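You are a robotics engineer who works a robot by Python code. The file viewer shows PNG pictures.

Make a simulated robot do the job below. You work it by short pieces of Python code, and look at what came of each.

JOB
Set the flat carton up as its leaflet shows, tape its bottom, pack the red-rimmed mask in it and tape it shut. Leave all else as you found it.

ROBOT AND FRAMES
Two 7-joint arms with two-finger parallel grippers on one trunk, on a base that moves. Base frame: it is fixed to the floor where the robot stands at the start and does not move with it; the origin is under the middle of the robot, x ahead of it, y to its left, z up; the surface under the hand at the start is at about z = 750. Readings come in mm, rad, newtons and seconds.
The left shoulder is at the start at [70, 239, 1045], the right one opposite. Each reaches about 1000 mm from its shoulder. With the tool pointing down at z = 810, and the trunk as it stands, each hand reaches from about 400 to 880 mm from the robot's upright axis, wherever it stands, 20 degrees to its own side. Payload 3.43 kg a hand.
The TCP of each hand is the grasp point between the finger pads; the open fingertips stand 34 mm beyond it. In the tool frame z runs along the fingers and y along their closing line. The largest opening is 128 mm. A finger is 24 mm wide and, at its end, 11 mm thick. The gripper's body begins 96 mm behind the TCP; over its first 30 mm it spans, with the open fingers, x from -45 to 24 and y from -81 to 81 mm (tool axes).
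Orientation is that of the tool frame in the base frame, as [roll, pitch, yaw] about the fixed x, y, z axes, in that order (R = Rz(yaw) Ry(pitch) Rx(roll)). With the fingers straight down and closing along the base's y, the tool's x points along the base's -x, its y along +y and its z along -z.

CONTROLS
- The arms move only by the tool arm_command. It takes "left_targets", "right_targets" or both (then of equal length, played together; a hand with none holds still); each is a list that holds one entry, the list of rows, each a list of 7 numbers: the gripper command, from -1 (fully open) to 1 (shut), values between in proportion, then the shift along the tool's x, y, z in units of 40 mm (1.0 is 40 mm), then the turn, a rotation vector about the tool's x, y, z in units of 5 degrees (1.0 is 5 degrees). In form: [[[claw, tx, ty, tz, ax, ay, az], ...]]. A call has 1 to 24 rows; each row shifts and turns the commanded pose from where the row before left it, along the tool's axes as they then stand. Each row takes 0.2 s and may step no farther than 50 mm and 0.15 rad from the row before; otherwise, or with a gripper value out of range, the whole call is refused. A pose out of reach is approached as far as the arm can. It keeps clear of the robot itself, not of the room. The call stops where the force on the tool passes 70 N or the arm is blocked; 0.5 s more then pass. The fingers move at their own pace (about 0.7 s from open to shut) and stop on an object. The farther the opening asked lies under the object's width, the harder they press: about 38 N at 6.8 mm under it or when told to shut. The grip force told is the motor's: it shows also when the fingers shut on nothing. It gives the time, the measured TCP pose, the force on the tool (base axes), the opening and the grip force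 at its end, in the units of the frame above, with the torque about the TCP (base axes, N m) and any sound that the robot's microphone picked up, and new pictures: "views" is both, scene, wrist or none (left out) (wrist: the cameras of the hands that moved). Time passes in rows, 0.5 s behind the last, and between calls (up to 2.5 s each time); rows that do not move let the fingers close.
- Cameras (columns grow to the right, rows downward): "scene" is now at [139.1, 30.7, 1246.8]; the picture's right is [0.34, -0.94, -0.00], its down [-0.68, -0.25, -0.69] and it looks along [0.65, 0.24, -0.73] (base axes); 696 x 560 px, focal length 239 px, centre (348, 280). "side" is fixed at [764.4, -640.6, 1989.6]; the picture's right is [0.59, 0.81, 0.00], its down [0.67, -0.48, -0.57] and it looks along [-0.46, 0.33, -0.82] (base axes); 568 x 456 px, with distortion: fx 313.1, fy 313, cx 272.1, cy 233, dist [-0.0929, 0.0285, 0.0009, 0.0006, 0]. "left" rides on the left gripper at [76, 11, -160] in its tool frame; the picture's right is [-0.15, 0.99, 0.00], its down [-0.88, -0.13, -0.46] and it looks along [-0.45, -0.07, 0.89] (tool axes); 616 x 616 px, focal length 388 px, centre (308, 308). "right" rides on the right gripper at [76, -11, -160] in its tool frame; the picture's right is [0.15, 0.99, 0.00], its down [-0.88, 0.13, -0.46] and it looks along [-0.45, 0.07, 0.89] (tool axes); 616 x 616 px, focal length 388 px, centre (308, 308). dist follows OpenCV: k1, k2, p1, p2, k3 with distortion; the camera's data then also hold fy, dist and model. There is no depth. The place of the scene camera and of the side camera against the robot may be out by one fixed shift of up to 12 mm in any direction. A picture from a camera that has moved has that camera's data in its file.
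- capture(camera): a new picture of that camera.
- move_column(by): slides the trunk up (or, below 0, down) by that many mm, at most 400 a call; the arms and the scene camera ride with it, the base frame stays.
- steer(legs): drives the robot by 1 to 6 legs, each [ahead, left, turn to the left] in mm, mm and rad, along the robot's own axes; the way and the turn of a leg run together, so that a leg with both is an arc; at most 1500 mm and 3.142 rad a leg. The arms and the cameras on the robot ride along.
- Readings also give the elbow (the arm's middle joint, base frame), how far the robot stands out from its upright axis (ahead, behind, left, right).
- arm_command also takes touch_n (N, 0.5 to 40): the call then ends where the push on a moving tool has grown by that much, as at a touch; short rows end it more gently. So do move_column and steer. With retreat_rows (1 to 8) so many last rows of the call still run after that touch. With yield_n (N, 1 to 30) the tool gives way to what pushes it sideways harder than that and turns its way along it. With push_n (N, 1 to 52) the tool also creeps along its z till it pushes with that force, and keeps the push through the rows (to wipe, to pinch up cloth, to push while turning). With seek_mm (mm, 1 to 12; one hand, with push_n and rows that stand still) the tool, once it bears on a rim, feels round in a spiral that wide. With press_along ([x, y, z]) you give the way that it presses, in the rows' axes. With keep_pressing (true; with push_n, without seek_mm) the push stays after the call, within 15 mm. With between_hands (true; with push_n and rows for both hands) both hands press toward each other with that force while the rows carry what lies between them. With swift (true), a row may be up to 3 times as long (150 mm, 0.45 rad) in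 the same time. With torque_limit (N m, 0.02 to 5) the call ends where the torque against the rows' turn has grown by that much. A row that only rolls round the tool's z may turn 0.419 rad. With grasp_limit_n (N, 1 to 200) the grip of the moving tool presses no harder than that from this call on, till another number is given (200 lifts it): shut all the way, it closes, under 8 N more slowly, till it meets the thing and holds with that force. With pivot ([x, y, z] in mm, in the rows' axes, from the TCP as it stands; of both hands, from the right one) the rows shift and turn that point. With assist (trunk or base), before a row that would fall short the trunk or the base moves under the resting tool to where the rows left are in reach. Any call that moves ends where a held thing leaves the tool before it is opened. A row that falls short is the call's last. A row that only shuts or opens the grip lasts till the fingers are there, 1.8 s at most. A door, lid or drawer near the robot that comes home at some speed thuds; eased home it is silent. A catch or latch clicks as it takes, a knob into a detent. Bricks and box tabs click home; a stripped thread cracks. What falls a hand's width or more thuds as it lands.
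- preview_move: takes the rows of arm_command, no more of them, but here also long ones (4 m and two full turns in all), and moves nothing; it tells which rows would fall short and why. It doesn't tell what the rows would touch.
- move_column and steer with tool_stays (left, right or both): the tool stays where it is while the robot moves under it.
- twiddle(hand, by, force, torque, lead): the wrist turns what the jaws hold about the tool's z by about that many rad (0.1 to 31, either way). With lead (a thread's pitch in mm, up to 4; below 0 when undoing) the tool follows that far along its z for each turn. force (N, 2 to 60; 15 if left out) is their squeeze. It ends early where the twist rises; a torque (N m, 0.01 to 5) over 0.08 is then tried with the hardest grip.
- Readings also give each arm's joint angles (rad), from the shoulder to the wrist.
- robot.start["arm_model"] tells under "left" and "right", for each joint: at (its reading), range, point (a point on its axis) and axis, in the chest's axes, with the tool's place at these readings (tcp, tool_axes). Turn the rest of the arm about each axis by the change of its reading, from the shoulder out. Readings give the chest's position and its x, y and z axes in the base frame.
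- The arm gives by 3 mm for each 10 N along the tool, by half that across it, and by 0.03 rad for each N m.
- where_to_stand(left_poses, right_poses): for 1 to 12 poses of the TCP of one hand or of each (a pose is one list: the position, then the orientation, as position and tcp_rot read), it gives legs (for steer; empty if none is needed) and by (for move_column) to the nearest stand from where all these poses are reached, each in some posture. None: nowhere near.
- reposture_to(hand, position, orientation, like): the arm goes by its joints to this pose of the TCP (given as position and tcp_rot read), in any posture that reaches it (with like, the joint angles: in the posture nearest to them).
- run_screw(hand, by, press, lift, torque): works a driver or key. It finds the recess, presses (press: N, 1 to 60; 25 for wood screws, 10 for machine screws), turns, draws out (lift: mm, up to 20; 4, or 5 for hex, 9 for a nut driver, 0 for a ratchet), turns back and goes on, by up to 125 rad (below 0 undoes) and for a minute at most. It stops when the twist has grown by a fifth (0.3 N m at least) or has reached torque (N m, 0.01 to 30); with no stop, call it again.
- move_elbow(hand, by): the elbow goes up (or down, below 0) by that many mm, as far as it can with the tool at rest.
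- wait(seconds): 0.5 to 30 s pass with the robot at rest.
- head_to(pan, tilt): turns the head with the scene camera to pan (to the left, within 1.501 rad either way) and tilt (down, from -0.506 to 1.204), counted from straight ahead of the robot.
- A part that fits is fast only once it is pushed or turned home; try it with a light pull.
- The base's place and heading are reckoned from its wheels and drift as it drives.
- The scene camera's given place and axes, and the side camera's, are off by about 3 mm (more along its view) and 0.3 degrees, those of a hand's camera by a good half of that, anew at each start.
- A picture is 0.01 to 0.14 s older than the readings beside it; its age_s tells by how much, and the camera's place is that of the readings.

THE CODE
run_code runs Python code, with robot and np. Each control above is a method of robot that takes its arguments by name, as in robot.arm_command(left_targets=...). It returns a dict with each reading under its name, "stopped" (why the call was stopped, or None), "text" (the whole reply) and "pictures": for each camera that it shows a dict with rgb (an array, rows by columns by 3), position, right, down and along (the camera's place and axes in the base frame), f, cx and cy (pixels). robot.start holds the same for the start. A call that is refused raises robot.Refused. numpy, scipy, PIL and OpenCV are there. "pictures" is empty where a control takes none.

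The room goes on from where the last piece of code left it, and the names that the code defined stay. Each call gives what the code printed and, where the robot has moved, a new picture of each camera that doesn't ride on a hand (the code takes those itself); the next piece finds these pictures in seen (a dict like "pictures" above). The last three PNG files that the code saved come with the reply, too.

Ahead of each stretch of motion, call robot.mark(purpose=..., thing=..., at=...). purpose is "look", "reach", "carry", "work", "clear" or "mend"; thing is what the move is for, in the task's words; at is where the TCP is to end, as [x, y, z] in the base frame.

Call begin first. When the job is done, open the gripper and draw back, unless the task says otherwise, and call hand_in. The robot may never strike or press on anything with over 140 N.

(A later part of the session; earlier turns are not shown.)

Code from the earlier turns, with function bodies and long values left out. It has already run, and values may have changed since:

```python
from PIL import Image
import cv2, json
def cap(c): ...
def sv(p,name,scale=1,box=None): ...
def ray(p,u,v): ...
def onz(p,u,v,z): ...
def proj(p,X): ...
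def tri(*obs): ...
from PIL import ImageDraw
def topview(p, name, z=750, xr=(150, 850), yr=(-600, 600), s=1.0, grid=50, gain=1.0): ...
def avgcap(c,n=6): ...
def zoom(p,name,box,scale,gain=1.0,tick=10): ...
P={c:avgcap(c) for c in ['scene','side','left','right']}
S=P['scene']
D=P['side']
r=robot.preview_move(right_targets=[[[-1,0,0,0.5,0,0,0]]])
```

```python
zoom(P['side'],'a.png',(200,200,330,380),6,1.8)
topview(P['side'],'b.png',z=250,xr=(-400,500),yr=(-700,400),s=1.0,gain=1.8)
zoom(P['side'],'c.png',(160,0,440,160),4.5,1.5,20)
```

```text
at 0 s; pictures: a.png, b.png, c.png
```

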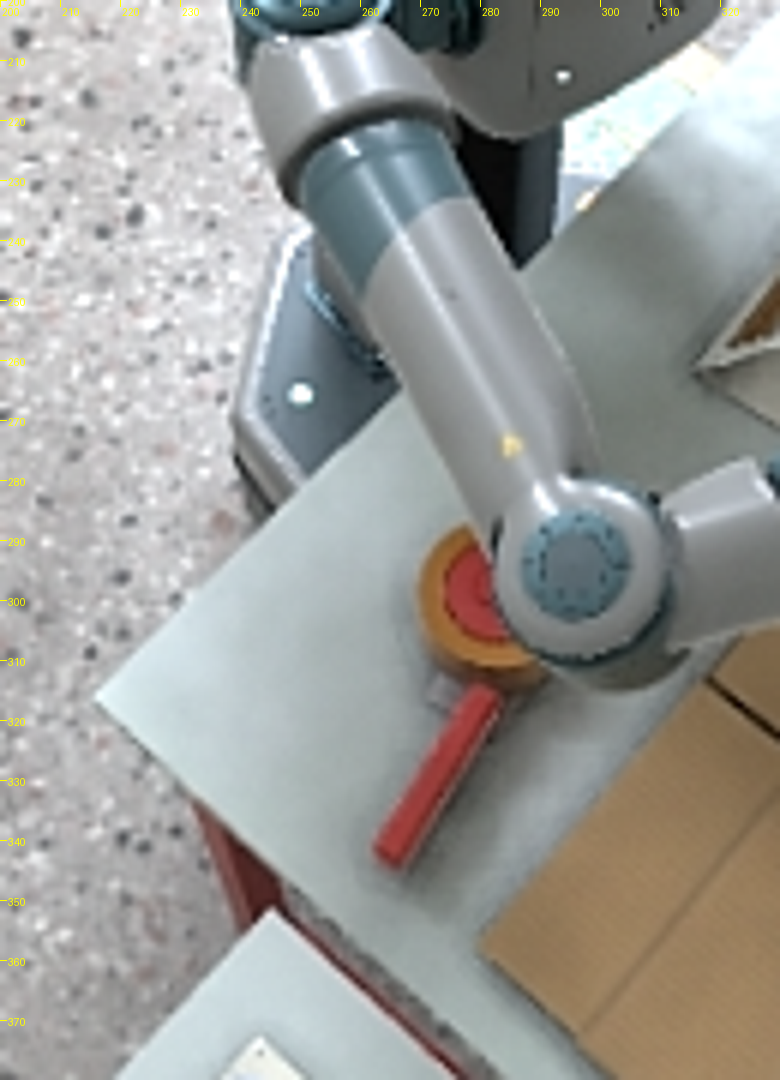

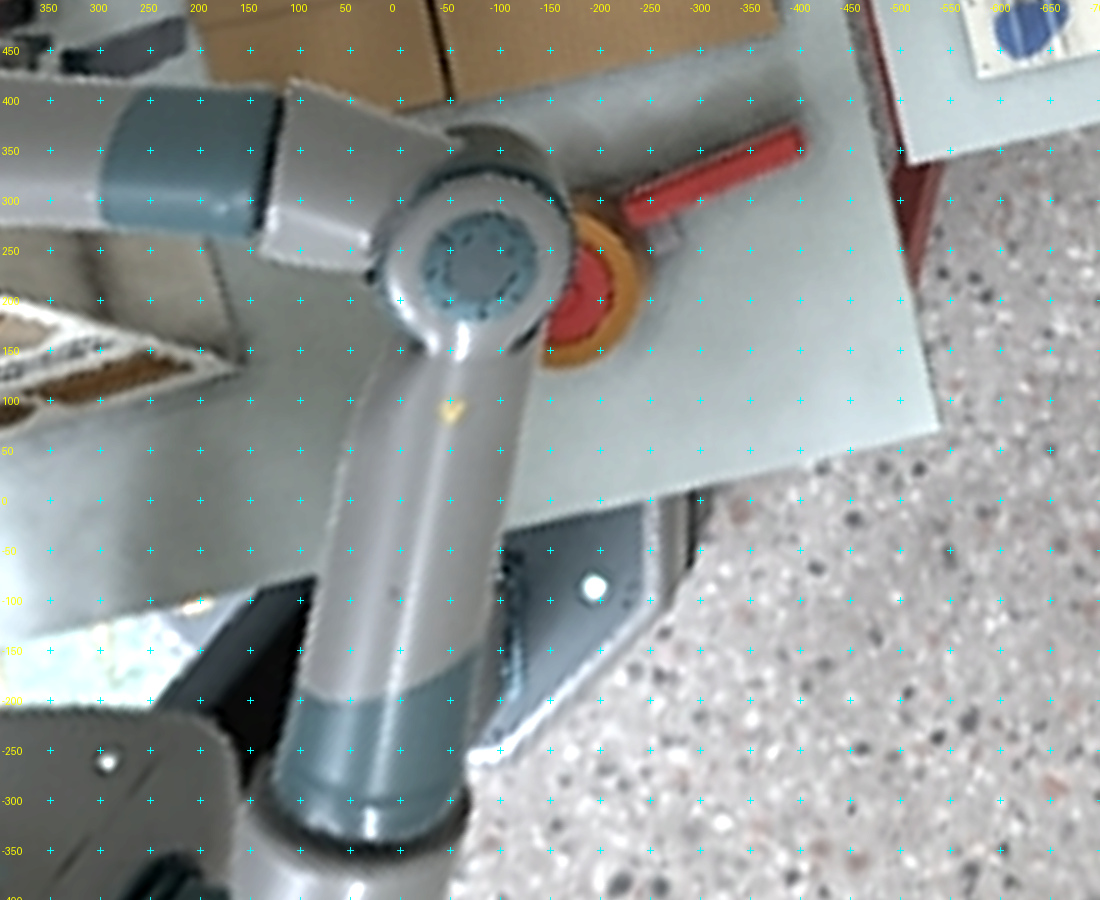

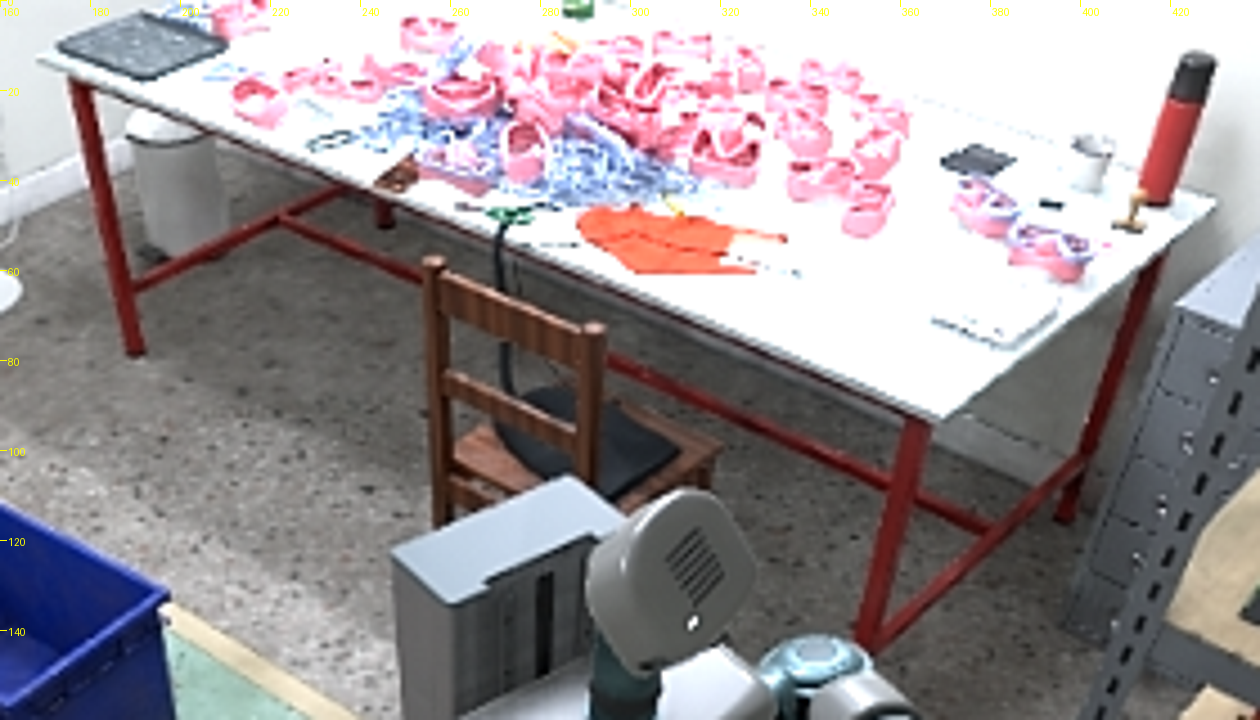

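```python
from scipy.spatial.transform import Rotation as Rot, Slerp
from scipy.optimize import least_squares
AM=robot.start['arm_model']
def rv(v): return Rot.from_rotvec(v).as_matrix()
def rodr(a,t):
    K=np.array([[0,-a[2],a[1]],[a[2],0,-a[0]],[-a[1],a[0],0]]); return np.eye(3)+np.sin(t)*K+(1-np.cos(t))*K@K
AMn={h:dict(at=np.array(AM[h]['at']),rng=np.array(AM[h]['range']),pt=np.array(AM[h]['point']),ax=np.array(AM[h]['axis'])/np.linalg.norm(AM[h]['axis'],axis=1)[:,None],tcp=np.array(AM[h]['tcp']),R=Rot.from_matrix(np.array(AM[h]['tool_axes']).T).as_matrix()) for h in AM}
def fk(h,q):
    m=AMn[h];R=np.eye(3);t=np.zeros(3);pts=[];axs=[]
    for i in range(7):
        pts.append(R@m['pt'][i]+t);axs.append(R@m['ax'][i])
        Ri=rodr(m['ax'][i],q[i]-m['at'][i]); t=t+R@(m['pt'][i]-Ri@m['pt'][i]); R=R@Ri
    return R@m['tcp']+t,R@m['R'],np.array(pts),np.array(axs)
def ik(h,p,R,q0,it=60,bias=0.0):
    m=AMn[h];q=np.array(q0,float);mid=m['rng'].mean(1);hw=(m['rng'][:,1]-m['rng'][:,0])/2
    for k in range(it):
        t,Rc,pts,axs=fk(h,q)
        e=np.r_[(p-t)/300,Rot.from_matrix(R@Rc.T).as_rotvec()]
        if np.linalg.norm(e)<1e-4 and k>3: break
        J=np.vstack([np.cross(axs,t-pts).T/300,axs.T])
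        x=(q-mid)/hw; w=1/(1+4*np.abs(x)**6/(1.02-np.abs(x)))
        Ji=(w[:,None]*J.T)@np.linalg.inv(J@(w[:,None]*J.T)+1e-4*np.eye(6))
        dq=Ji@e+(np.eye(7)-Ji@J)@(-bias*x**5)
        dq*=min(1,0.25/max(1e-9,np.abs(dq).max()))
        q=np.clip(q+dq,m['rng'][:,0]+.02,m['rng'][:,1]-.02)
    t,Rc,pts,axs=fk(h,q)
    return q,np.linalg.norm(p-t),np.linalg.norm(Rot.from_matrix(R@Rc.T).as_rotvec()),pts
# table frame
c1=tri((P['right'],287,62),(P['side'],200+603/4,160+533/4)); print(c1)
for nm,uv in dict(nl=(287,62),fl=(311,366),Bn=(67,80),Bc=(101,196),Al=(302,181),Af=(309.5,293.5)).items(): print(nm,onz(P['right'],*uv,757))
for nm,uv in dict(nr=(628,363),fr=(564.5,271),Cn=(606,329),Cf=(581,293),Bn=(512,349.5),Bc=(499.5,317)).items(): print(nm,onz(P['scene'],*uv,757))
for nm,uv in dict(nr=(216,316.5),fr=(200+538/4,160+1056/4),fl=(200+1005/4,160+328/4),nl=(200+597/4,160+92/4)).items(): print('table',nm,onz(P['side'],*uv,750))
TH=np.radians(13.0); TO=np.array([272.,-568.,0]); TR=rv([0,0,TH])
def t2b(p): return TO+TR@np.asarray(p,float)
def b2t(p): return (np.asarray(p,float)-TO)@TR
def RZX(z,x):
    z=np.array(z,float);z/=np.linalg.norm(z);x=np.array(x,float);x-=z*(x@z);x/=np.linalg.norm(x);return np.c_[x,np.cross(z,x),z]
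for h in AM:
    t,R,pts,_=fk(h,AMn[h]['at']); print(h,np.linalg.norm(pts[3]-pts[1]),np.linalg.norm(pts[5]-pts[3]),np.linalg.norm(t-pts[5]))
```

```text
(array([497.4, -58.1, 760.6]), [25.960039409313982, 25.960039409313918])
nl [471.6 -63.6 757. ]
fl [737.4  -5.1 757. ]
Bn [ 507.3 -225.2  757. ]
Bc [ 590.7 -207.8  757. ]
Al [553.3 -40.9 757. ]
Af [654.5 -19.2 757. ]
nr [ 549.6 -450.5  757. ]
fr [ 824.4 -391.4  757. ]
Cn [ 632.8 -436.1  757. ]
Cf [ 742.6 -412.5  757. ]
Bn [ 499.6 -222.8  757. ]
Bc [ 584.  -202.6  757. ]
table nr [ 272. -568.  750.]
table fr [ 849. -435.  750.]
table fl [622.1 535.6 750. ]
table nl [ 47.6 398.1 750. ]
left 429.69261106051147 338.211782763404 236.00847442411893
right 429.653790859571 338.177970896982 236.00847442411893
at 0 s; pictures: none, as the robot has not moved
```

```python
def best_ik(h,p,R,n=14,seed=0):
    rs=np.random.RandomState(seed);m=AMn[h];out=[]
    for k in range(n):
        q0=m['at']+(0 if k==0 else rs.randn(7)*np.array([.4,.4,.6,.3,.8,.5,1.2]))
        q0=np.clip(q0,m['rng'][:,0]+.1,m['rng'][:,1]-.1)
        q,e,a,pts=ik(h,p,R,q0,bias=0.05)
        if e<1 and a<.01:
            marg=np.minimum(q-m['rng'][:,0],m['rng'][:,1]-q).min(); out.append((marg,q,pts))
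    return out
def test(stand,cz,keys):
    C=np.array([stand[0]+8,stand[1],cz]);Rh=rv([0,0,stand[2]])
    for nm,h,p,R in keys:
        o=best_ik(h,Rh.T@(np.array(p)-C),Rh.T@R,n=8)
        if not o: print('  ',nm,'NONE');continue
        m,q,pts=max(o,key=lambda a:a[0])
        print('  ',nm,len(o),'marg %.2f'%m,np.round(q,1),'elbow',np.round(Rh@pts[3]+C))
s45=np.sqrt(.5)
keys=[('Lsq','left',[445,415,786],RZX([0,-.17,-1],[-1,0,0])),
('Lsq2','left',[445,80,1000],RZX([0,-.17,-1],[-1,0,0])),
('Rsq','right',[445,10,785],RZX([0,1,-1],[0,-1,-1])),
('Rpinch','right',[390,50,880],RZX([1,0,0],[0,0,1])),
('Rstand','right',[420,140,940],RZX([0,0,-1],[1,0,0])),
('Rgun','right',[205,100,785],RZX([0,0,-1],[-1,0,0])),
('Lmask','left',[457,651,800],RZX([0,0,-1],[0,-1,0])),
('Rflip','right',[430,60,830],RZX([0,1,0],[0,0,1])),
('Lflip','left',[430,300,830],RZX([0,-1,0],[0,0,1])),
('Rflip0','right',[430,60,920],RZX([0,1,0],[0,0,-1])),
('Lflip0','left',[430,300,920],RZX([0,-1,0],[0,0,-1])),
]
for cz in (1195,1295):
    print(cz); test((-250,240,0),cz,keys)
```

```text
1195
   Lsq 5 marg 0.02 [ 0.8 -0.4  0.6  1.3  2.6  1.9  2.8] elbow [138. 337. 940.]
   Lsq2 NONE
   Rsq NONE
   Rpinch 4 marg 0.04 [-0.  -0.4  0.2  2.  -2.7  0.5 -0.7] elbow [-158.  145.  792.]
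   Rstand 1 marg 0.54 [ 1.6  0.4 -1.7  1.5 -1.5  1.5  1.1] elbow [ 230. -138. 1209.]
   Rgun 8 marg 0.37 [ 1.5  0.6 -2.   2.1 -1.9  1.2 -1.5] elbow [ 194. -212. 1152.]
   Lmask 2 marg 0.23 [ 1.6 -0.2  2.2  1.2  1.3  1.1 -2.5] elbow [ 250.  434. 1193.]
   Rflip 6 marg 0.62 [ 1.1  0.6 -1.9  0.8  0.3  1.4 -2.2] elbow [ 162. -208. 1033.]
   Lflip 2 marg 0.44 [ 0.6  0.1 -0.1  1.  -1.4  1.6 -1.6] elbow [ 94. 533. 866.]
   Rflip0 2 marg 0.27 [ 1.4  0.7 -2.3  1.1 -2.6 -1.3 -2.3] elbow [ 174. -239. 1132.]
   Lflip0 NONE
1295
   Lsq 7 marg 0.04 [ 0.8 -0.4  0.7  1.1  2.6  1.7  2.8] elbow [ 125.  347. 1020.]
   Lsq2 NONE
   Rsq NONE
   Rpinch 4 marg 0.16 [-0.1 -0.2  0.1  1.8 -2.3  0.2 -1. ] elbow [-181.   99.  877.]
   Rstand 1 marg 0.62 [ 1.4  0.4 -1.7  1.4 -1.7  1.4  1.1] elbow [ 229. -131. 1242.]
   Rgun 8 marg 0.53 [ 1.2  0.6 -2.   2.  -2.1  1.2 -1.6] elbow [ 176. -206. 1162.]
   Lmask 2 marg 0.27 [ 1.4 -0.1  2.1  1.   1.4  1.  -2.4] elbow [ 243.  453. 1207.]
   Rflip NONE
   Lflip 1 marg 0.22 [ 1.  -0.   2.3  0.3  2.4  1.8 -2.3] elbow [ 170.  499. 1043.]
   Rflip0 2 marg 0.27 [ 1.2  0.5 -2.2  0.8 -2.6 -1.4 -2.4] elbow [ 178. -189. 1145.]
   Lflip0 8 marg 0.04 [ 1.3 -0.2  2.4  0.9  2.2  2.   0.6] elbow [ 229.  422. 1167.]
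at 0 s; pictures: none, as the robot has not moved
```

```python
np.set_printoptions(precision=2,suppress=True,linewidth=160)
for h in AM:
    t,R,pts,axs=fk(h,np.zeros(7)); print(h,t,'\n',R,'\n',pts,'\n',axs)
```

```text
left [   69.86   239.43 -1000.36] 
 [[-1. -0.  0.]
 [-0.  1.  0.]
 [-0.  0. -1.]] 
 [[  65.    163.      0.7 ]
 [  64.98  239.2     0.73]
 [  65.62  239.18 -127.84]
 [  99.74  239.26 -427.56]
 [  67.64  239.27 -535.46]
 [  68.76  239.34 -764.35]
 [  69.02  239.39 -819.35]] 
 [[ 0. -1. -0.]
 [ 1. -0.  0.]
 [-0. -0.  1.]
 [-0. -1. -0.]
 [-0. -0.  1.]
 [ 0. -1. -0.]
 [-0. -0.  1.]]
right [   69.9   -239.46 -1000.43] 
 [[-1. -0.  0.]
 [-0.  1.  0.]
 [-0.  0. -1.]] 
 [[  65.   -163.6     0.6 ]
 [  65.02 -239.7     0.58]
 [  65.63 -239.66 -127.97]
 [  99.71 -239.58 -427.67]
 [  67.63 -239.58 -535.52]
 [  68.81 -239.5  -764.43]
 [  69.08 -239.45 -819.43]] 
 [[ 0. -1. -0.]
 [-1.  0. -0.]
 [ 0.  0. -1.]
 [ 0. -1. -0.]
 [ 0.  0. -1.]
 [ 0. -1. -0.]
 [ 0.  0. -1.]]
at 0 s; pictures: none, as the robot has not moved
```

```python
import warnings; warnings.filterwarnings('ignore')
RNG=AMn['left']['rng']; E0=np.array([34.7,0,-428.3]); W0=np.array([3.8,0,-765.]); RT0=np.diag([-1.,1,-1])
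def wrap(a): return (a+np.pi)%(2*np.pi)-np.pi
NSW=72
def allik(h,p,R):
    """chest frame. returns q[4,NSW,7], elbow[NSW,3], wrist, margin[4,NSW]"""
    s=1 if h=='left' else -1; S=np.array([65,239.4*s,0.6]); W=p-236*R[:,2]; D=W-S; d=np.linalg.norm(D)
    f=W0-E0; a=np.linalg.norm(E0); b=np.linalg.norm(f)
    c=(d*d-a*a-b*b)/(2*a*b)
    if abs(c)>=1: return None
    off=np.arctan2(f[0],-f[2])-np.arctan2(E0[0],-E0[2]); q4=np.arccos(c)-off
    R4=rv([0,-q4,0]); w=E0+R4@f; n=D/d
    def fr(n,x):
        x=x-n*(x@n);x/=np.linalg.norm(x);return np.c_[n,x,np.cross(n,x)]
    Rb=fr(n,np.array([0,0,-1.])+1e-3*np.array([-1,0,0]))@fr(w/np.linalg.norm(w),E0).T
    ph=np.arange(NSW)*2*np.pi/NSW
    Rs=Rot.from_rotvec(np.outer(-s*ph*-1,n))*Rot.from_matrix(Rb)
    e=Rs.as_euler('YXZ'); e2=np.c_[e[:,0]+np.pi,np.pi-e[:,1],e[:,2]+np.pi]
    wr=((Rs*Rot.from_matrix(R4)).inv()*Rot.from_matrix(R@RT0.T)).as_euler('ZYZ'); wr2=np.c_[wr[:,0]+np.pi,-wr[:,1],wr[:,2]+np.pi]
    Q=np.zeros((4,NSW,7));k=0
    for ee in (e,e2):
        for ww in (wr2,wr):
            Q[k]=wrap(np.c_[-ee[:,0],s*ee[:,1],s*ee[:,2],np.full(NSW,q4),s*ww[:,0],-ww[:,1],s*ww[:,2]]);k+=1
    M=np.minimum(Q-RNG[:,0],RNG[:,1]-Q).min(-1)
    return Q,S+Rs.apply(E0),W,M,S
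# obstacles in the table frame
LF=[b2t([312,-70,751]),b2t([457,-25.5,1005])]
lv=b2t([187,325,751])-LF[0]
print(LF,lv)
LP=np.array([LF[0]+(LF[1]-LF[0])*a+lv*b for a in np.linspace(0,1,9) for b in np.linspace(0,1,17)])
def segd(A,B,Pn):
    A=np.atleast_2d(A)[:,None];B=np.atleast_2d(B)[:,None];d=B-A
    t=np.clip(((Pn-A)*d).sum(-1)/(d*d).sum(-1),0,1); return np.linalg.norm(A+t[...,None]*d-Pn,axis=-1).min(-1)
def sols(h,p,R,st):
    C=np.array([st[0],st[1],st[3]]);Rh=rv([0,0,st[2]]);C=C+Rh@np.array([8,0,0])
    o=allik(h,Rh.T@(np.array(p,float)-C),Rh.T@R)
    if o is None: return None
    Q,E,W,M,S=o;E=E@Rh.T+C;W=Rh@W+C;S=Rh@S+C
    cl=np.minimum(segd(np.tile(S,(NSW,1)),E,LP)-62,segd(E,np.tile(W,(NSW,1)),LP)-52)
    cl=np.minimum(cl,np.where(E[:,0]>-70,E[:,2]-750-75,999))
    Ec=(E-C)@Rh; body=np.where((Ec[:,0]<200)&(np.abs(Ec[:,1])<230),-1,999)
    return Q,E,W,M,np.minimum(cl,body)
def test(st,keys):
    for nm,h,p,R in keys:
        o=sols(h,p,R,st)
        if o is None: print('  ',nm,'far');continue
        Q,E,W,M,cl=o; Mm=np.where(cl[None]>25,M,-9)
        txt=''
        for br in (0,1):
            mm=np.maximum(Mm[br],Mm[br+2]); j=mm.argmax(); b=br if Mm[br,j]>=Mm[br+2,j] else br+2
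            txt+=' | '+('m%.2f n%d %s E%s cl%.0f'%(mm[j],(mm>0.03).sum(),np.round(Q[b,j],1),np.round(E[j]).astype(int),cl[j]) if mm[j]>0 else 'none')
        print('  ',nm,txt)
t,R,pts,_=fk('right',AMn['right']['at']);Q,E,W,M,S=allik('right',t,R);i=np.unravel_index(np.linalg.norm(Q-AMn['right']['at'],axis=-1).argmin(),M.shape);print(i,Q[i],AMn['right']['at'])
t,R,pts,_=fk('left',AMn['left']['at']);Q,E,W,M,S=allik('left',t,R);i=np.unravel_index(np.linalg.norm(Q-AMn['left']['at'],axis=-1).argmin(),M.shape);print(i,Q[i],AMn['left']['at'])
for st in [(-220,240,0,1250),(-220,240,-0.2,1250),(-200,280,-0.1,1330)]:
    print(st);test(st,keys)
```

```text
[array([151.  , 476.24, 751.  ]), array([ 302.29,  486.98, 1005.  ])] [-32.94 413.     0.  ]
(np.int64(0), np.int64(15)) [ 1.58  0.31 -1.22  1.7  -1.53  1.92 -1.74] [ 1.55  0.29 -1.18  1.7  -1.55  1.95 -1.74]
(np.int64(0), np.int64(55)) [ 1.83 -0.28  1.33  1.56  1.32  1.88  1.79] [ 1.8  -0.27  1.29  1.56  1.34  1.91  1.78]
(-220, 240, 0, 1250)
   Lsq  | m0.68 n11 [ 1.3  0.5 -1.8  1.4 -1.6  1.1 -2.3] E[ 223  673 1149] cl35 | m0.87 n11 [ 1.3  0.6 -1.7  1.4  1.5 -1.1  0.8] E[ 216  676 1132] cl26
   Lsq2  | m0.33 n27 [ 1.5 -0.1 -1.6  1.1 -1.5  1.4 -2. ] E[ 277  413 1240] cl186 | m0.33 n27 [ 1.5 -0.1 -1.6  1.1  1.6 -1.4  1.1] E[ 277  413 1240] cl186
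   Rsq  | m1.03 n45 [ 1.1  0.7 -1.5  1.1 -0.9  1.   1.6] E[ 155 -260 1092] cl267 | m0.88 n41 [ 0.9  0.7 -1.2  1.1  2.  -1.1 -1.5] E[ 137 -253 1051] cl226
   Rpinch  | m0.53 n27 [-0.1  0.1 -0.3  2.   2.3  0.4  0.9] E[-163  -54  825] cl383 | m0.53 n27 [-0.1  0.1 -0.3  2.  -0.8 -0.4 -2.3] E[-163  -54  825] cl383
   Rstand  | m0.68 n18 [ 1.6  0.4 -1.9  1.6 -1.5  1.3  1.1] E[ 258 -142 1268] cl352 | m0.68 n18 [ 1.6  0.4 -1.9  1.6  1.6 -1.3 -2. ] E[ 258 -142 1268] cl352
   Rgun  | m0.37 n18 [ 0.9  0.6 -1.4  2.1 -2.2  1.6 -1.7] E[ 136 -231 1024] cl199 | m0.37 n18 [ 0.9  0.6 -1.4  2.1  1.  -1.6  1.4] E[ 136 -231 1024] cl199
   Lmask  | m0.80 n22 [ 1.3  0.8 -1.7  1.2 -1.7  1.2 -1.1] E[ 162  763 1158] cl42 | m0.80 n22 [ 1.3  0.8 -1.7  1.2  1.5 -1.2  2. ] E[ 162  763 1158] cl42
   Rflip  | m0.61 n33 [ 0.9  0.6 -1.6  0.8  0.   1.4 -2.2] E[ 158 -205 1029] cl204 | m0.48 n26 [ 0.7  0.5 -0.7  0.8  2.4 -1.5  1.2] E[ 119 -174  962] cl137
   Lflip  | none | none
   Rflip0  | m0.79 n31 [ 1.1  0.7 -1.6  1.1  0.   1.2  1. ] E[ 149 -264 1087] cl262 | m0.56 n24 [ 0.6  0.5 -0.5  1.1  2.2 -1.4 -1.6] E[  95 -198  956] cl131
   Lflip0  | none | none
(-220, 240, -0.2, 1250)
   Lsq  | m0.79 n15 [ 1.3  0.8 -1.7  1.6 -1.7  1.1 -2.2] E[ 245  694 1150] cl41 | m0.89 n15 [ 1.2  0.9 -1.6  1.6  1.4 -1.1  0.9] E[ 237  697 1131] cl32
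   Lsq2  | m0.63 n23 [ 1.6  0.2 -1.7  1.3 -1.5  1.3 -1.8] E[ 328  436 1258] cl195 | m0.63 n23 [ 1.6  0.2 -1.7  1.3  1.7 -1.3  1.3] E[ 328  436 1258] cl195
   Rsq  | m0.81 n50 [ 1.1  0.4 -1.6  0.9 -0.9  1.1  1.5] E[ 139 -219 1081] cl256 | m0.80 n53 [ 1.1  0.4 -1.4  0.9  2.  -1.2 -1.6] E[ 130 -215 1061] cl236
   Rpinch  | m0.65 n27 [ 0.1  0.3 -0.7  1.9  2.2  0.6  1.2] E[-136 -119  840] cl383 | m0.65 n27 [ 0.1  0.3 -0.7  1.9 -0.9 -0.6 -1.9] E[-136 -119  840] cl383
   Rstand  | m0.56 n21 [ 1.5  0.2 -1.7  1.4 -1.6  1.4  1. ] E[ 217 -126 1225] cl352 | m0.56 n21 [ 1.5  0.2 -1.7  1.4  1.6 -1.4 -2.1] E[ 217 -126 1225] cl352
   Rgun  | m0.51 n19 [ 1.1  0.4 -1.7  2.  -2.1  1.4 -1.7] E[ 132 -225 1077] cl252 | m0.51 n19 [ 1.1  0.4 -1.7  2.   1.1 -1.4  1.4] E[ 132 -225 1077] cl252
   Lmask  | m0.86 n23 [ 1.3  1.1 -1.7  1.4 -1.7  1.1 -1. ] E[ 178  779 1177] cl54 | m0.86 n23 [ 1.3  1.1 -1.7  1.4  1.5 -1.1  2.1] E[ 178  779 1177] cl54
   Rflip far
   Lflip  | none | none
   Rflip0  | m0.67 n32 [ 1.1  0.4 -1.6  0.8 -0.   1.3  1.1] E[ 132 -222 1073] cl248 | m0.52 n25 [ 0.8  0.3 -0.8  0.8  2.3 -1.5 -1.7] E[ 100 -185  993] cl168
   Lflip0  | m0.05 n1 [ 1.5  0.7 -2.5  1.4  0.9  1.2  0.4] E[ 278  655 1198] cl27 | m0.05 n1 [ 1.5  0.7 -2.5  1.4 -2.2 -1.2 -2.7] E[ 278  655 1198] cl27
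(-200, 280, -0.1, 1330)
   Lsq  | m0.78 n11 [ 1.2  0.6 -1.8  1.4 -1.7  1.  -2.2] E[ 259  686 1180] cl55 | m0.93 n11 [ 1.1  0.6 -1.6  1.4  1.3 -1.1  0.9] E[ 241  691 1147] cl39
   Lsq2  | m0.39 n29 [ 1.4 -0.  -1.6  1.1 -1.7  1.3 -1.9] E[ 312  429 1259] cl199 | m0.39 n30 [ 1.4 -0.  -1.6  1.1  1.5 -1.3  1.2] E[ 312  429 1259] cl199
   Rsq  | m0.76 n51 [ 0.8  0.5 -1.1  0.8 -1.3  1.2  1.4] E[ 134 -171 1083] cl258 | m0.76 n53 [ 0.8  0.5 -1.1  0.8  1.9 -1.2 -1.7] E[ 134 -171 1083] cl258
   Rpinch  | m0.76 n27 [ 0.   0.4 -0.6  1.8  1.8  0.6  1.7] E[-135 -118  929] cl383 | m0.76 n27 [ 0.   0.4 -0.6  1.8 -1.3 -0.6 -1.5] E[-135 -118  929] cl383
   Rstand  | m0.74 n20 [ 1.5  0.4 -1.8  1.5 -1.7  1.3  1.1] E[ 243 -129 1278] cl352 | m0.74 n20 [ 1.5  0.4 -1.8  1.5  1.5 -1.3 -2.1] E[ 243 -129 1278] cl352
   Rgun  | m0.52 n22 [ 0.9  0.6 -1.6  2.  -2.3  1.4 -1.8] E[ 102 -215 1089] cl264 | m0.52 n23 [ 0.9  0.6 -1.6  2.   0.9 -1.4  1.3] E[ 102 -215 1089] cl264
   Lmask  | m0.89 n27 [ 1.1  0.9 -1.6  1.3 -1.8  1.1 -1. ] E[ 191  791 1190] cl62 | m0.85 n27 [ 1.1  0.9 -1.6  1.3  1.4 -1.1  2.2] E[ 191  791 1190] cl62
   Rflip far
   Lflip  | none | none
   Rflip0  | m0.53 n32 [ 1.   0.5 -1.6  0.7 -0.   1.5  1. ] E[ 153 -178 1113] cl288 | m0.42 n25 [ 0.7  0.4 -0.7  0.7  2.4 -1.6 -1.9] E[ 120 -149 1052] cl227
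   Lflip0  | m0.18 n2 [ 1.3  0.5 -2.4  1.2  0.9  1.1  0.4] E[ 277  658 1196] cl26 | m0.18 n2 [ 1.3  0.5 -2.4  1.2 -2.3 -1.1 -2.7] E[ 277  658 1196] cl26
at 0 s; pictures: none, as the robot has not moved
```

```python
np.set_printoptions(precision=1,suppress=True,linewidth=160)
S=P['scene']
for nm,uv,z in [('roller top',(509,383),803),('roller bottom',(497,393),755),('blade top',(524,392),803),('blade bot',(511,403.5),755),('plate',(523,411.5),753),('roll c',(588.5,417),803),('roll l',(550.5,397),803),('roll r',(628,437),803),('h far0',(600,394),790),('h far1',(667,389.5),790),('h near0',(611,405),790),('h near1',(675,400),790)]:
    print(nm,b2t(onz(S,*uv,z)))
zoom(P['side'],'a.png',(350,230,450,320),9,1.8)
for nm,uv in dict(rimL=(200+850/4,160+435/4),rimR=(200+775/4,160+505/4)).items(): print(nm,b2t(onz(P['side'],*uv,810)))
print(b2t(tri((P['left'],85,269),(P['right'],590,308))[0]),tri((P['left'],85,269),(P['right'],590,308))[1])
print(b2t(tri((P['left'],12,226),(P['right'],556,233))[0]),tri((P['left'],12,226),(P['right'],556,233))[1])
```

```text
roller top [202.2 344.  803. ]
roller bottom [200.6 344.5 755. ]
blade top [189.1 322.9 803. ]
blade bot [184.  323.9 755. ]
plate [173.  305.2 753. ]
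roll c [160.5 232.  803. ]
roll l [186.  280.2 803. ]
roll r [137.9 186.2 803. ]
h far0 [207.7 179.3 790. ]
h far1 [231.1  53.  790. ]
h near0 [190.2 171.  790. ]
h near1 [213.  53. 790.]
rimL [507.2 690.6 810. ]
rimR [484.7 563.  810. ]
[510.3 684.1 802.6] [3.117741332449646, 3.1177413324494307]
[443.9 642.6 800.9] [4.247962818503643, 4.247962818503648]
at 0 s; pictures: a.png
```

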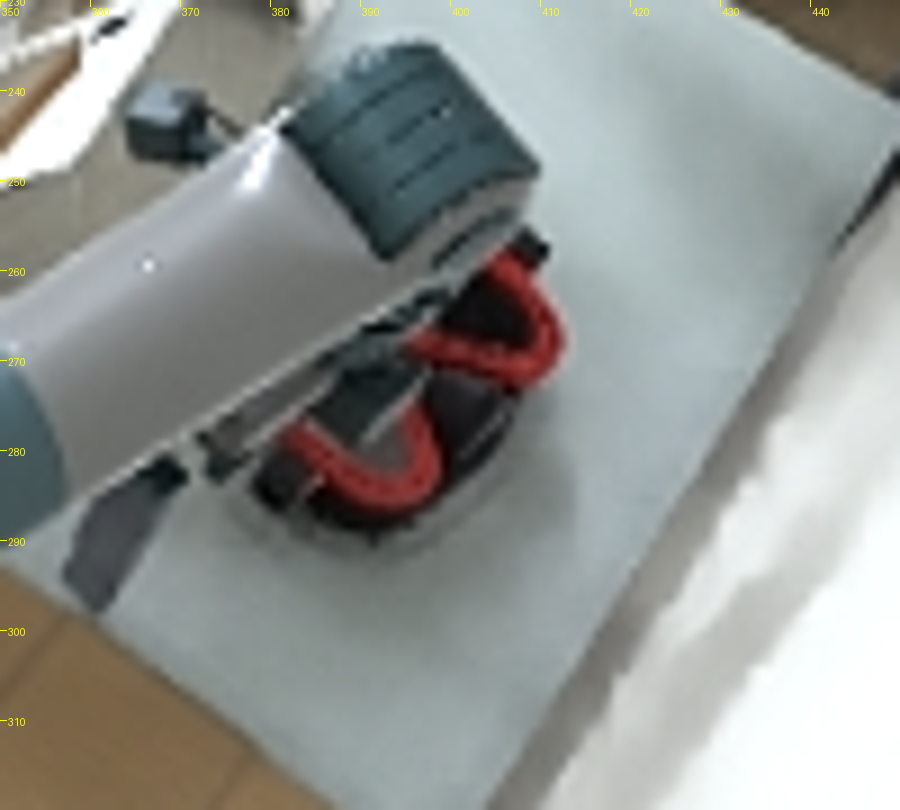

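```python
ST={}
def upd(r,show=True):
    for k,v in r.items():
        if k not in('pictures','text'): ST[k]=v
    if show: brief(r)
    return r
def pose(h):
    return b2t(ST[h+'_position']),TR.T@Rot.from_euler('xyz',ST[h+'_tcp_rot']).as_matrix()
def brief(r):
    print('t',r.get('clock'),'stopped:',r.get('stopped'))
    for h in('left','right'):
        p,R=pose(h)
        print(' ',h,p,'z',np.round(R[:,2],2).tolist(),'x',np.round(R[:,0],2).tolist(),'F',np.array(ST[h+'_contact_force'])@TR,'T',np.round(np.array(ST[h+'_torque'])@TR,2).tolist(),'w',ST[h+'_gripper_width'],'g',ST[h+'_finger_force'],'\n     q',np.round(ST[h+'_joint angles'],2).tolist(),'E',np.round(b2t(ST[h+'_elbow'])))
    ex=[l for l in r.get('text','').split('\n') if not any(l.startswith(s) for s in('clock','left_','right_','trunk travel','robot x','stands out','chest','head pan')) ]
    if ex: print('  ',' | '.join(ex))
def mark(purpose,thing,at): robot.mark(purpose=purpose,thing=thing,at=[float(x) for x in t2b(at)])
def stand():
    c=b2t(ST['chest position']); x,y,th=ST['robot x, y, heading']; b=b2t([x,y,0]); return (b[0],b[1],th-TH,c[2])
upd(robot.start,False)
mark('reach','flat carton',[341,160,1140])
r=upd(robot.move_column(by=205))
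x,y,th=ST['robot x, y, heading']; tg=t2b([-235,250,0]); dth=TH-0.1-th
d=rv([0,0,-th-dth/2])@(tg-[x,y,0])*(dth/2)/np.sin(dth/2)
print(d,dth)
r=upd(robot.steer(legs=[[float(d[0]),float(d[1]),float(dth)]]))
r=upd(robot.head_to(pan=0.12,tilt=0.85),False)
print(stand())
```

```text
t 2.8 stopped: None
  left [ 530.4  929.  1232.4] z [-0.0, -0.0, -1.0] x [-0.97, 0.23, -0.0] F [0.5 0.1 0.5] T [0.0, -0.04, -0.02] w 128.0 g 0.1 
     q [1.8, -0.27, 1.29, 1.57, 1.34, 1.91, 1.78] E [ 363.  657. 1353.]
  right [ 418.9  453.7 1139.8] z [-0.0, -0.0, -1.0] x [-0.97, 0.22, 0.0] F [-1.   0.   0.5] T [0.01, -0.02, -0.03] w 128.0 g 0.1 
     q [1.55, 0.29, -1.18, 1.7, -1.55, 1.95, -1.74] E [ 263.  180. 1251.]
[ -34.8 -377.2    0. ] 0.12189280275926284
t 5.3 stopped: None
  left [ 390.   653.3 1231.7] z [-0.0, -0.0, -1.0] x [-1.0, 0.1, 0.0] F [ 0.7  0.4 -0.8] T [-0.02, 0.04, -0.01] w 128.0 g 0.1 
     q [1.8, -0.27, 1.29, 1.56, 1.34, 1.91, 1.78] E [ 258.  361. 1354.]
  right [ 340.6  167.7 1140.3] z [-0.0, -0.0, -1.0] x [-1.0, 0.09, 0.0] F [-0.3  0.6 -0.5] T [-0.03, -0.0, 0.07] w 128.0 g 0.1 
     q [1.55, 0.29, -1.18, 1.7, -1.54, 1.96, -1.74] E [ 223. -129. 1253.]
(np.float64(-234.8197975058513), np.float64(249.82598483606736), np.float64(-0.09589280275926285), np.float64(1248.2))
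at 6 s; pictures: scene, side
```

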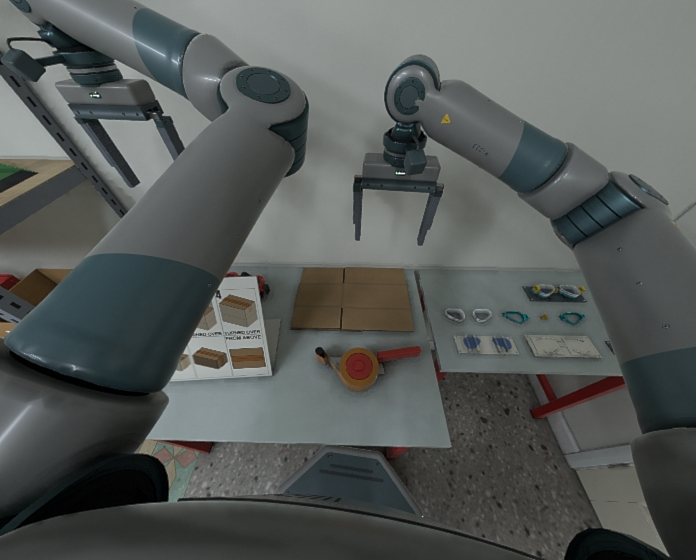

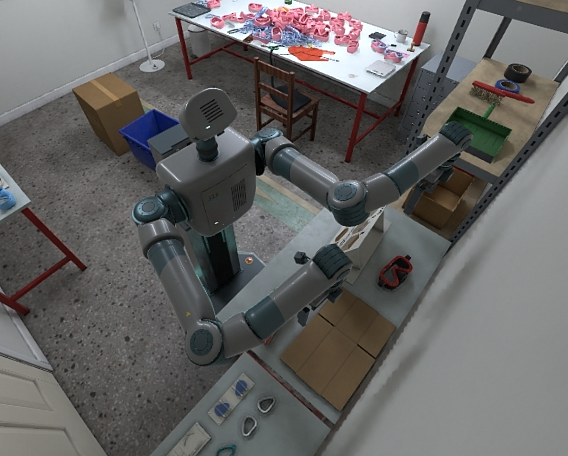

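```python
def tcam(p):
    q=dict(p); q['position']=b2t(p['position'])
    for k in('right','down','along'): q[k]=np.array(p[k])@TR
    return q
def T(c,n=5): return tcam(avgcap(c,n))
P1={c:T(c) for c in ['scene','side','left','right']}
topview(P1['right'],'a.png',z=757,xr=(80,640),yr=(-100,560),s=1.8,gain=1.3)
topview(P1['scene'],'b.png',z=757,xr=(80,640),yr=(-100,560),s=1.8,gain=1.6)
zoom(P1['right'],'c.png',(0,0,616,400),2,1.3,20)
```

```text
at 6 s; pictures: a.png, b.png, c.png
```

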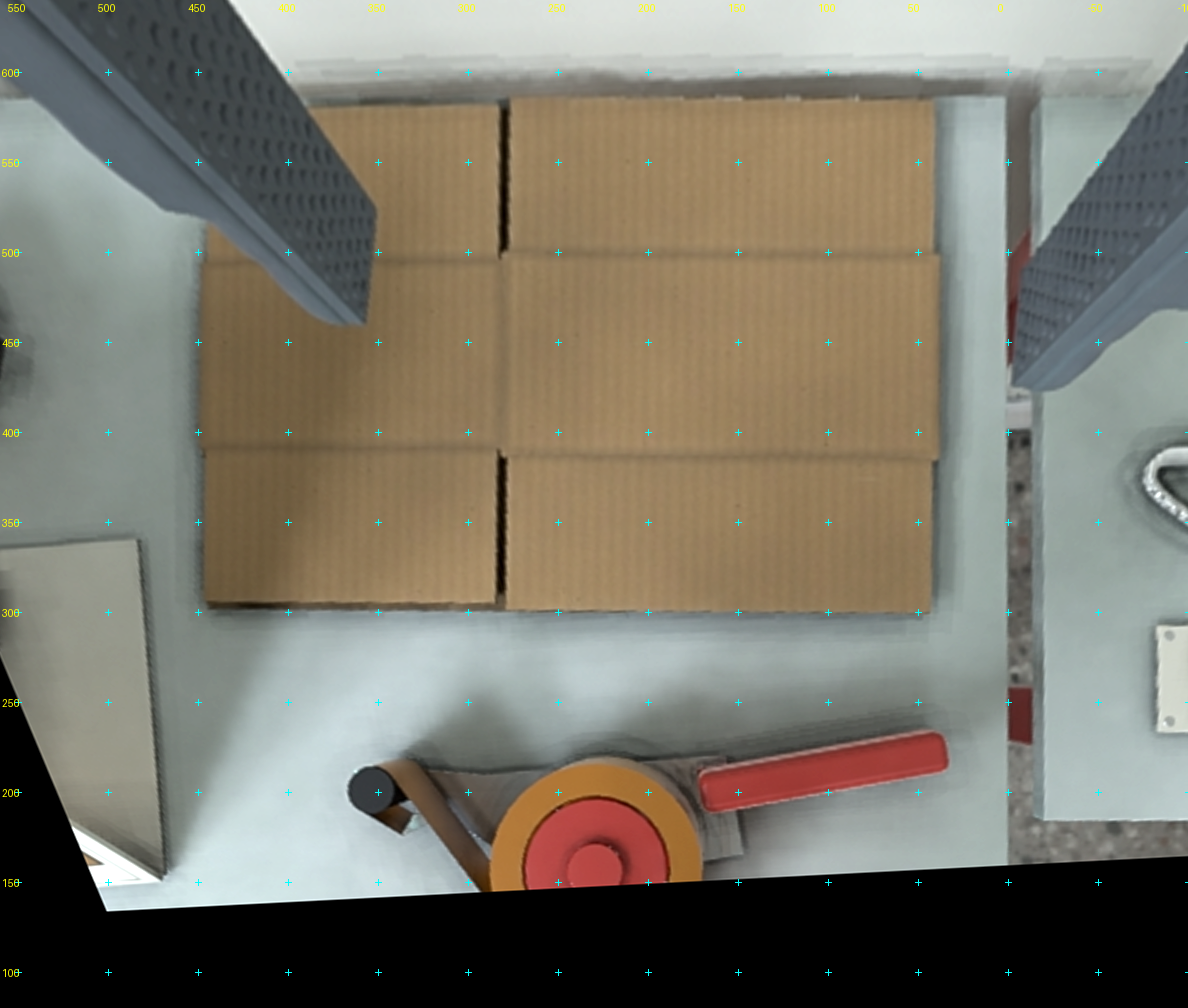

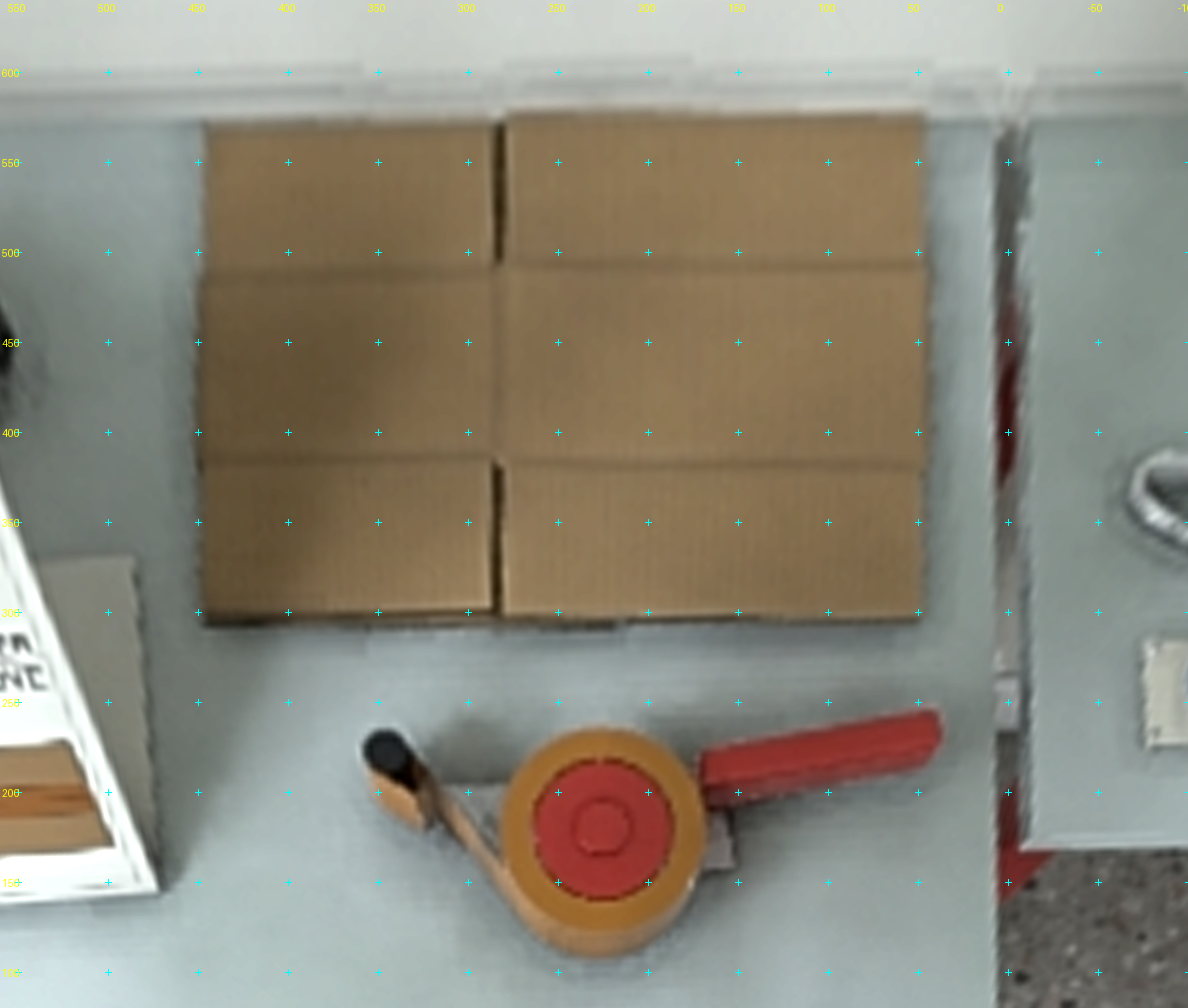

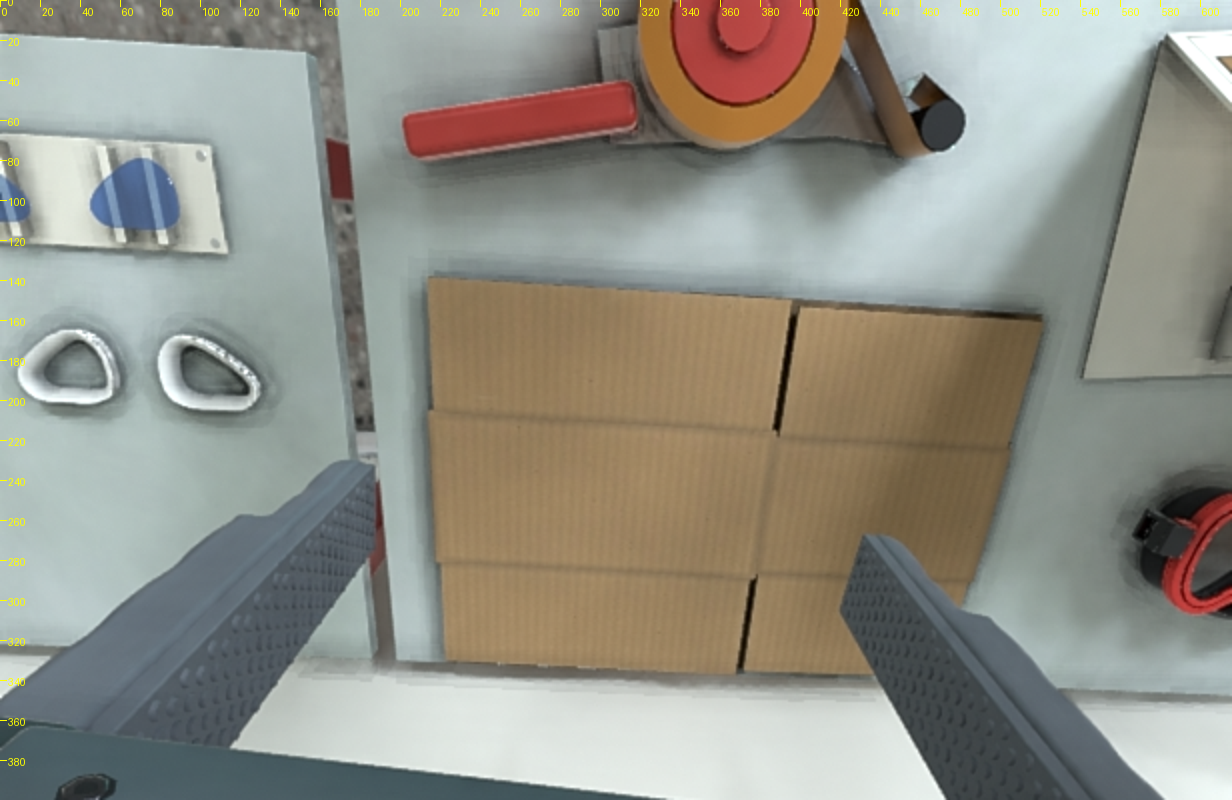

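```python
R1=T('right',12); S1=T('scene',12); D1=T('side',12)
zoom(R1,'a.png',(400,0,500,90),11,1.6,10)
zoom(S1,'b.png',(305,335,395,400),12,2.0,10)
zoom(D1,'c.png',(255,260,335,350),11,2.0,10)
```

```text
at 6 s; pictures: a.png, b.png, c.png
```

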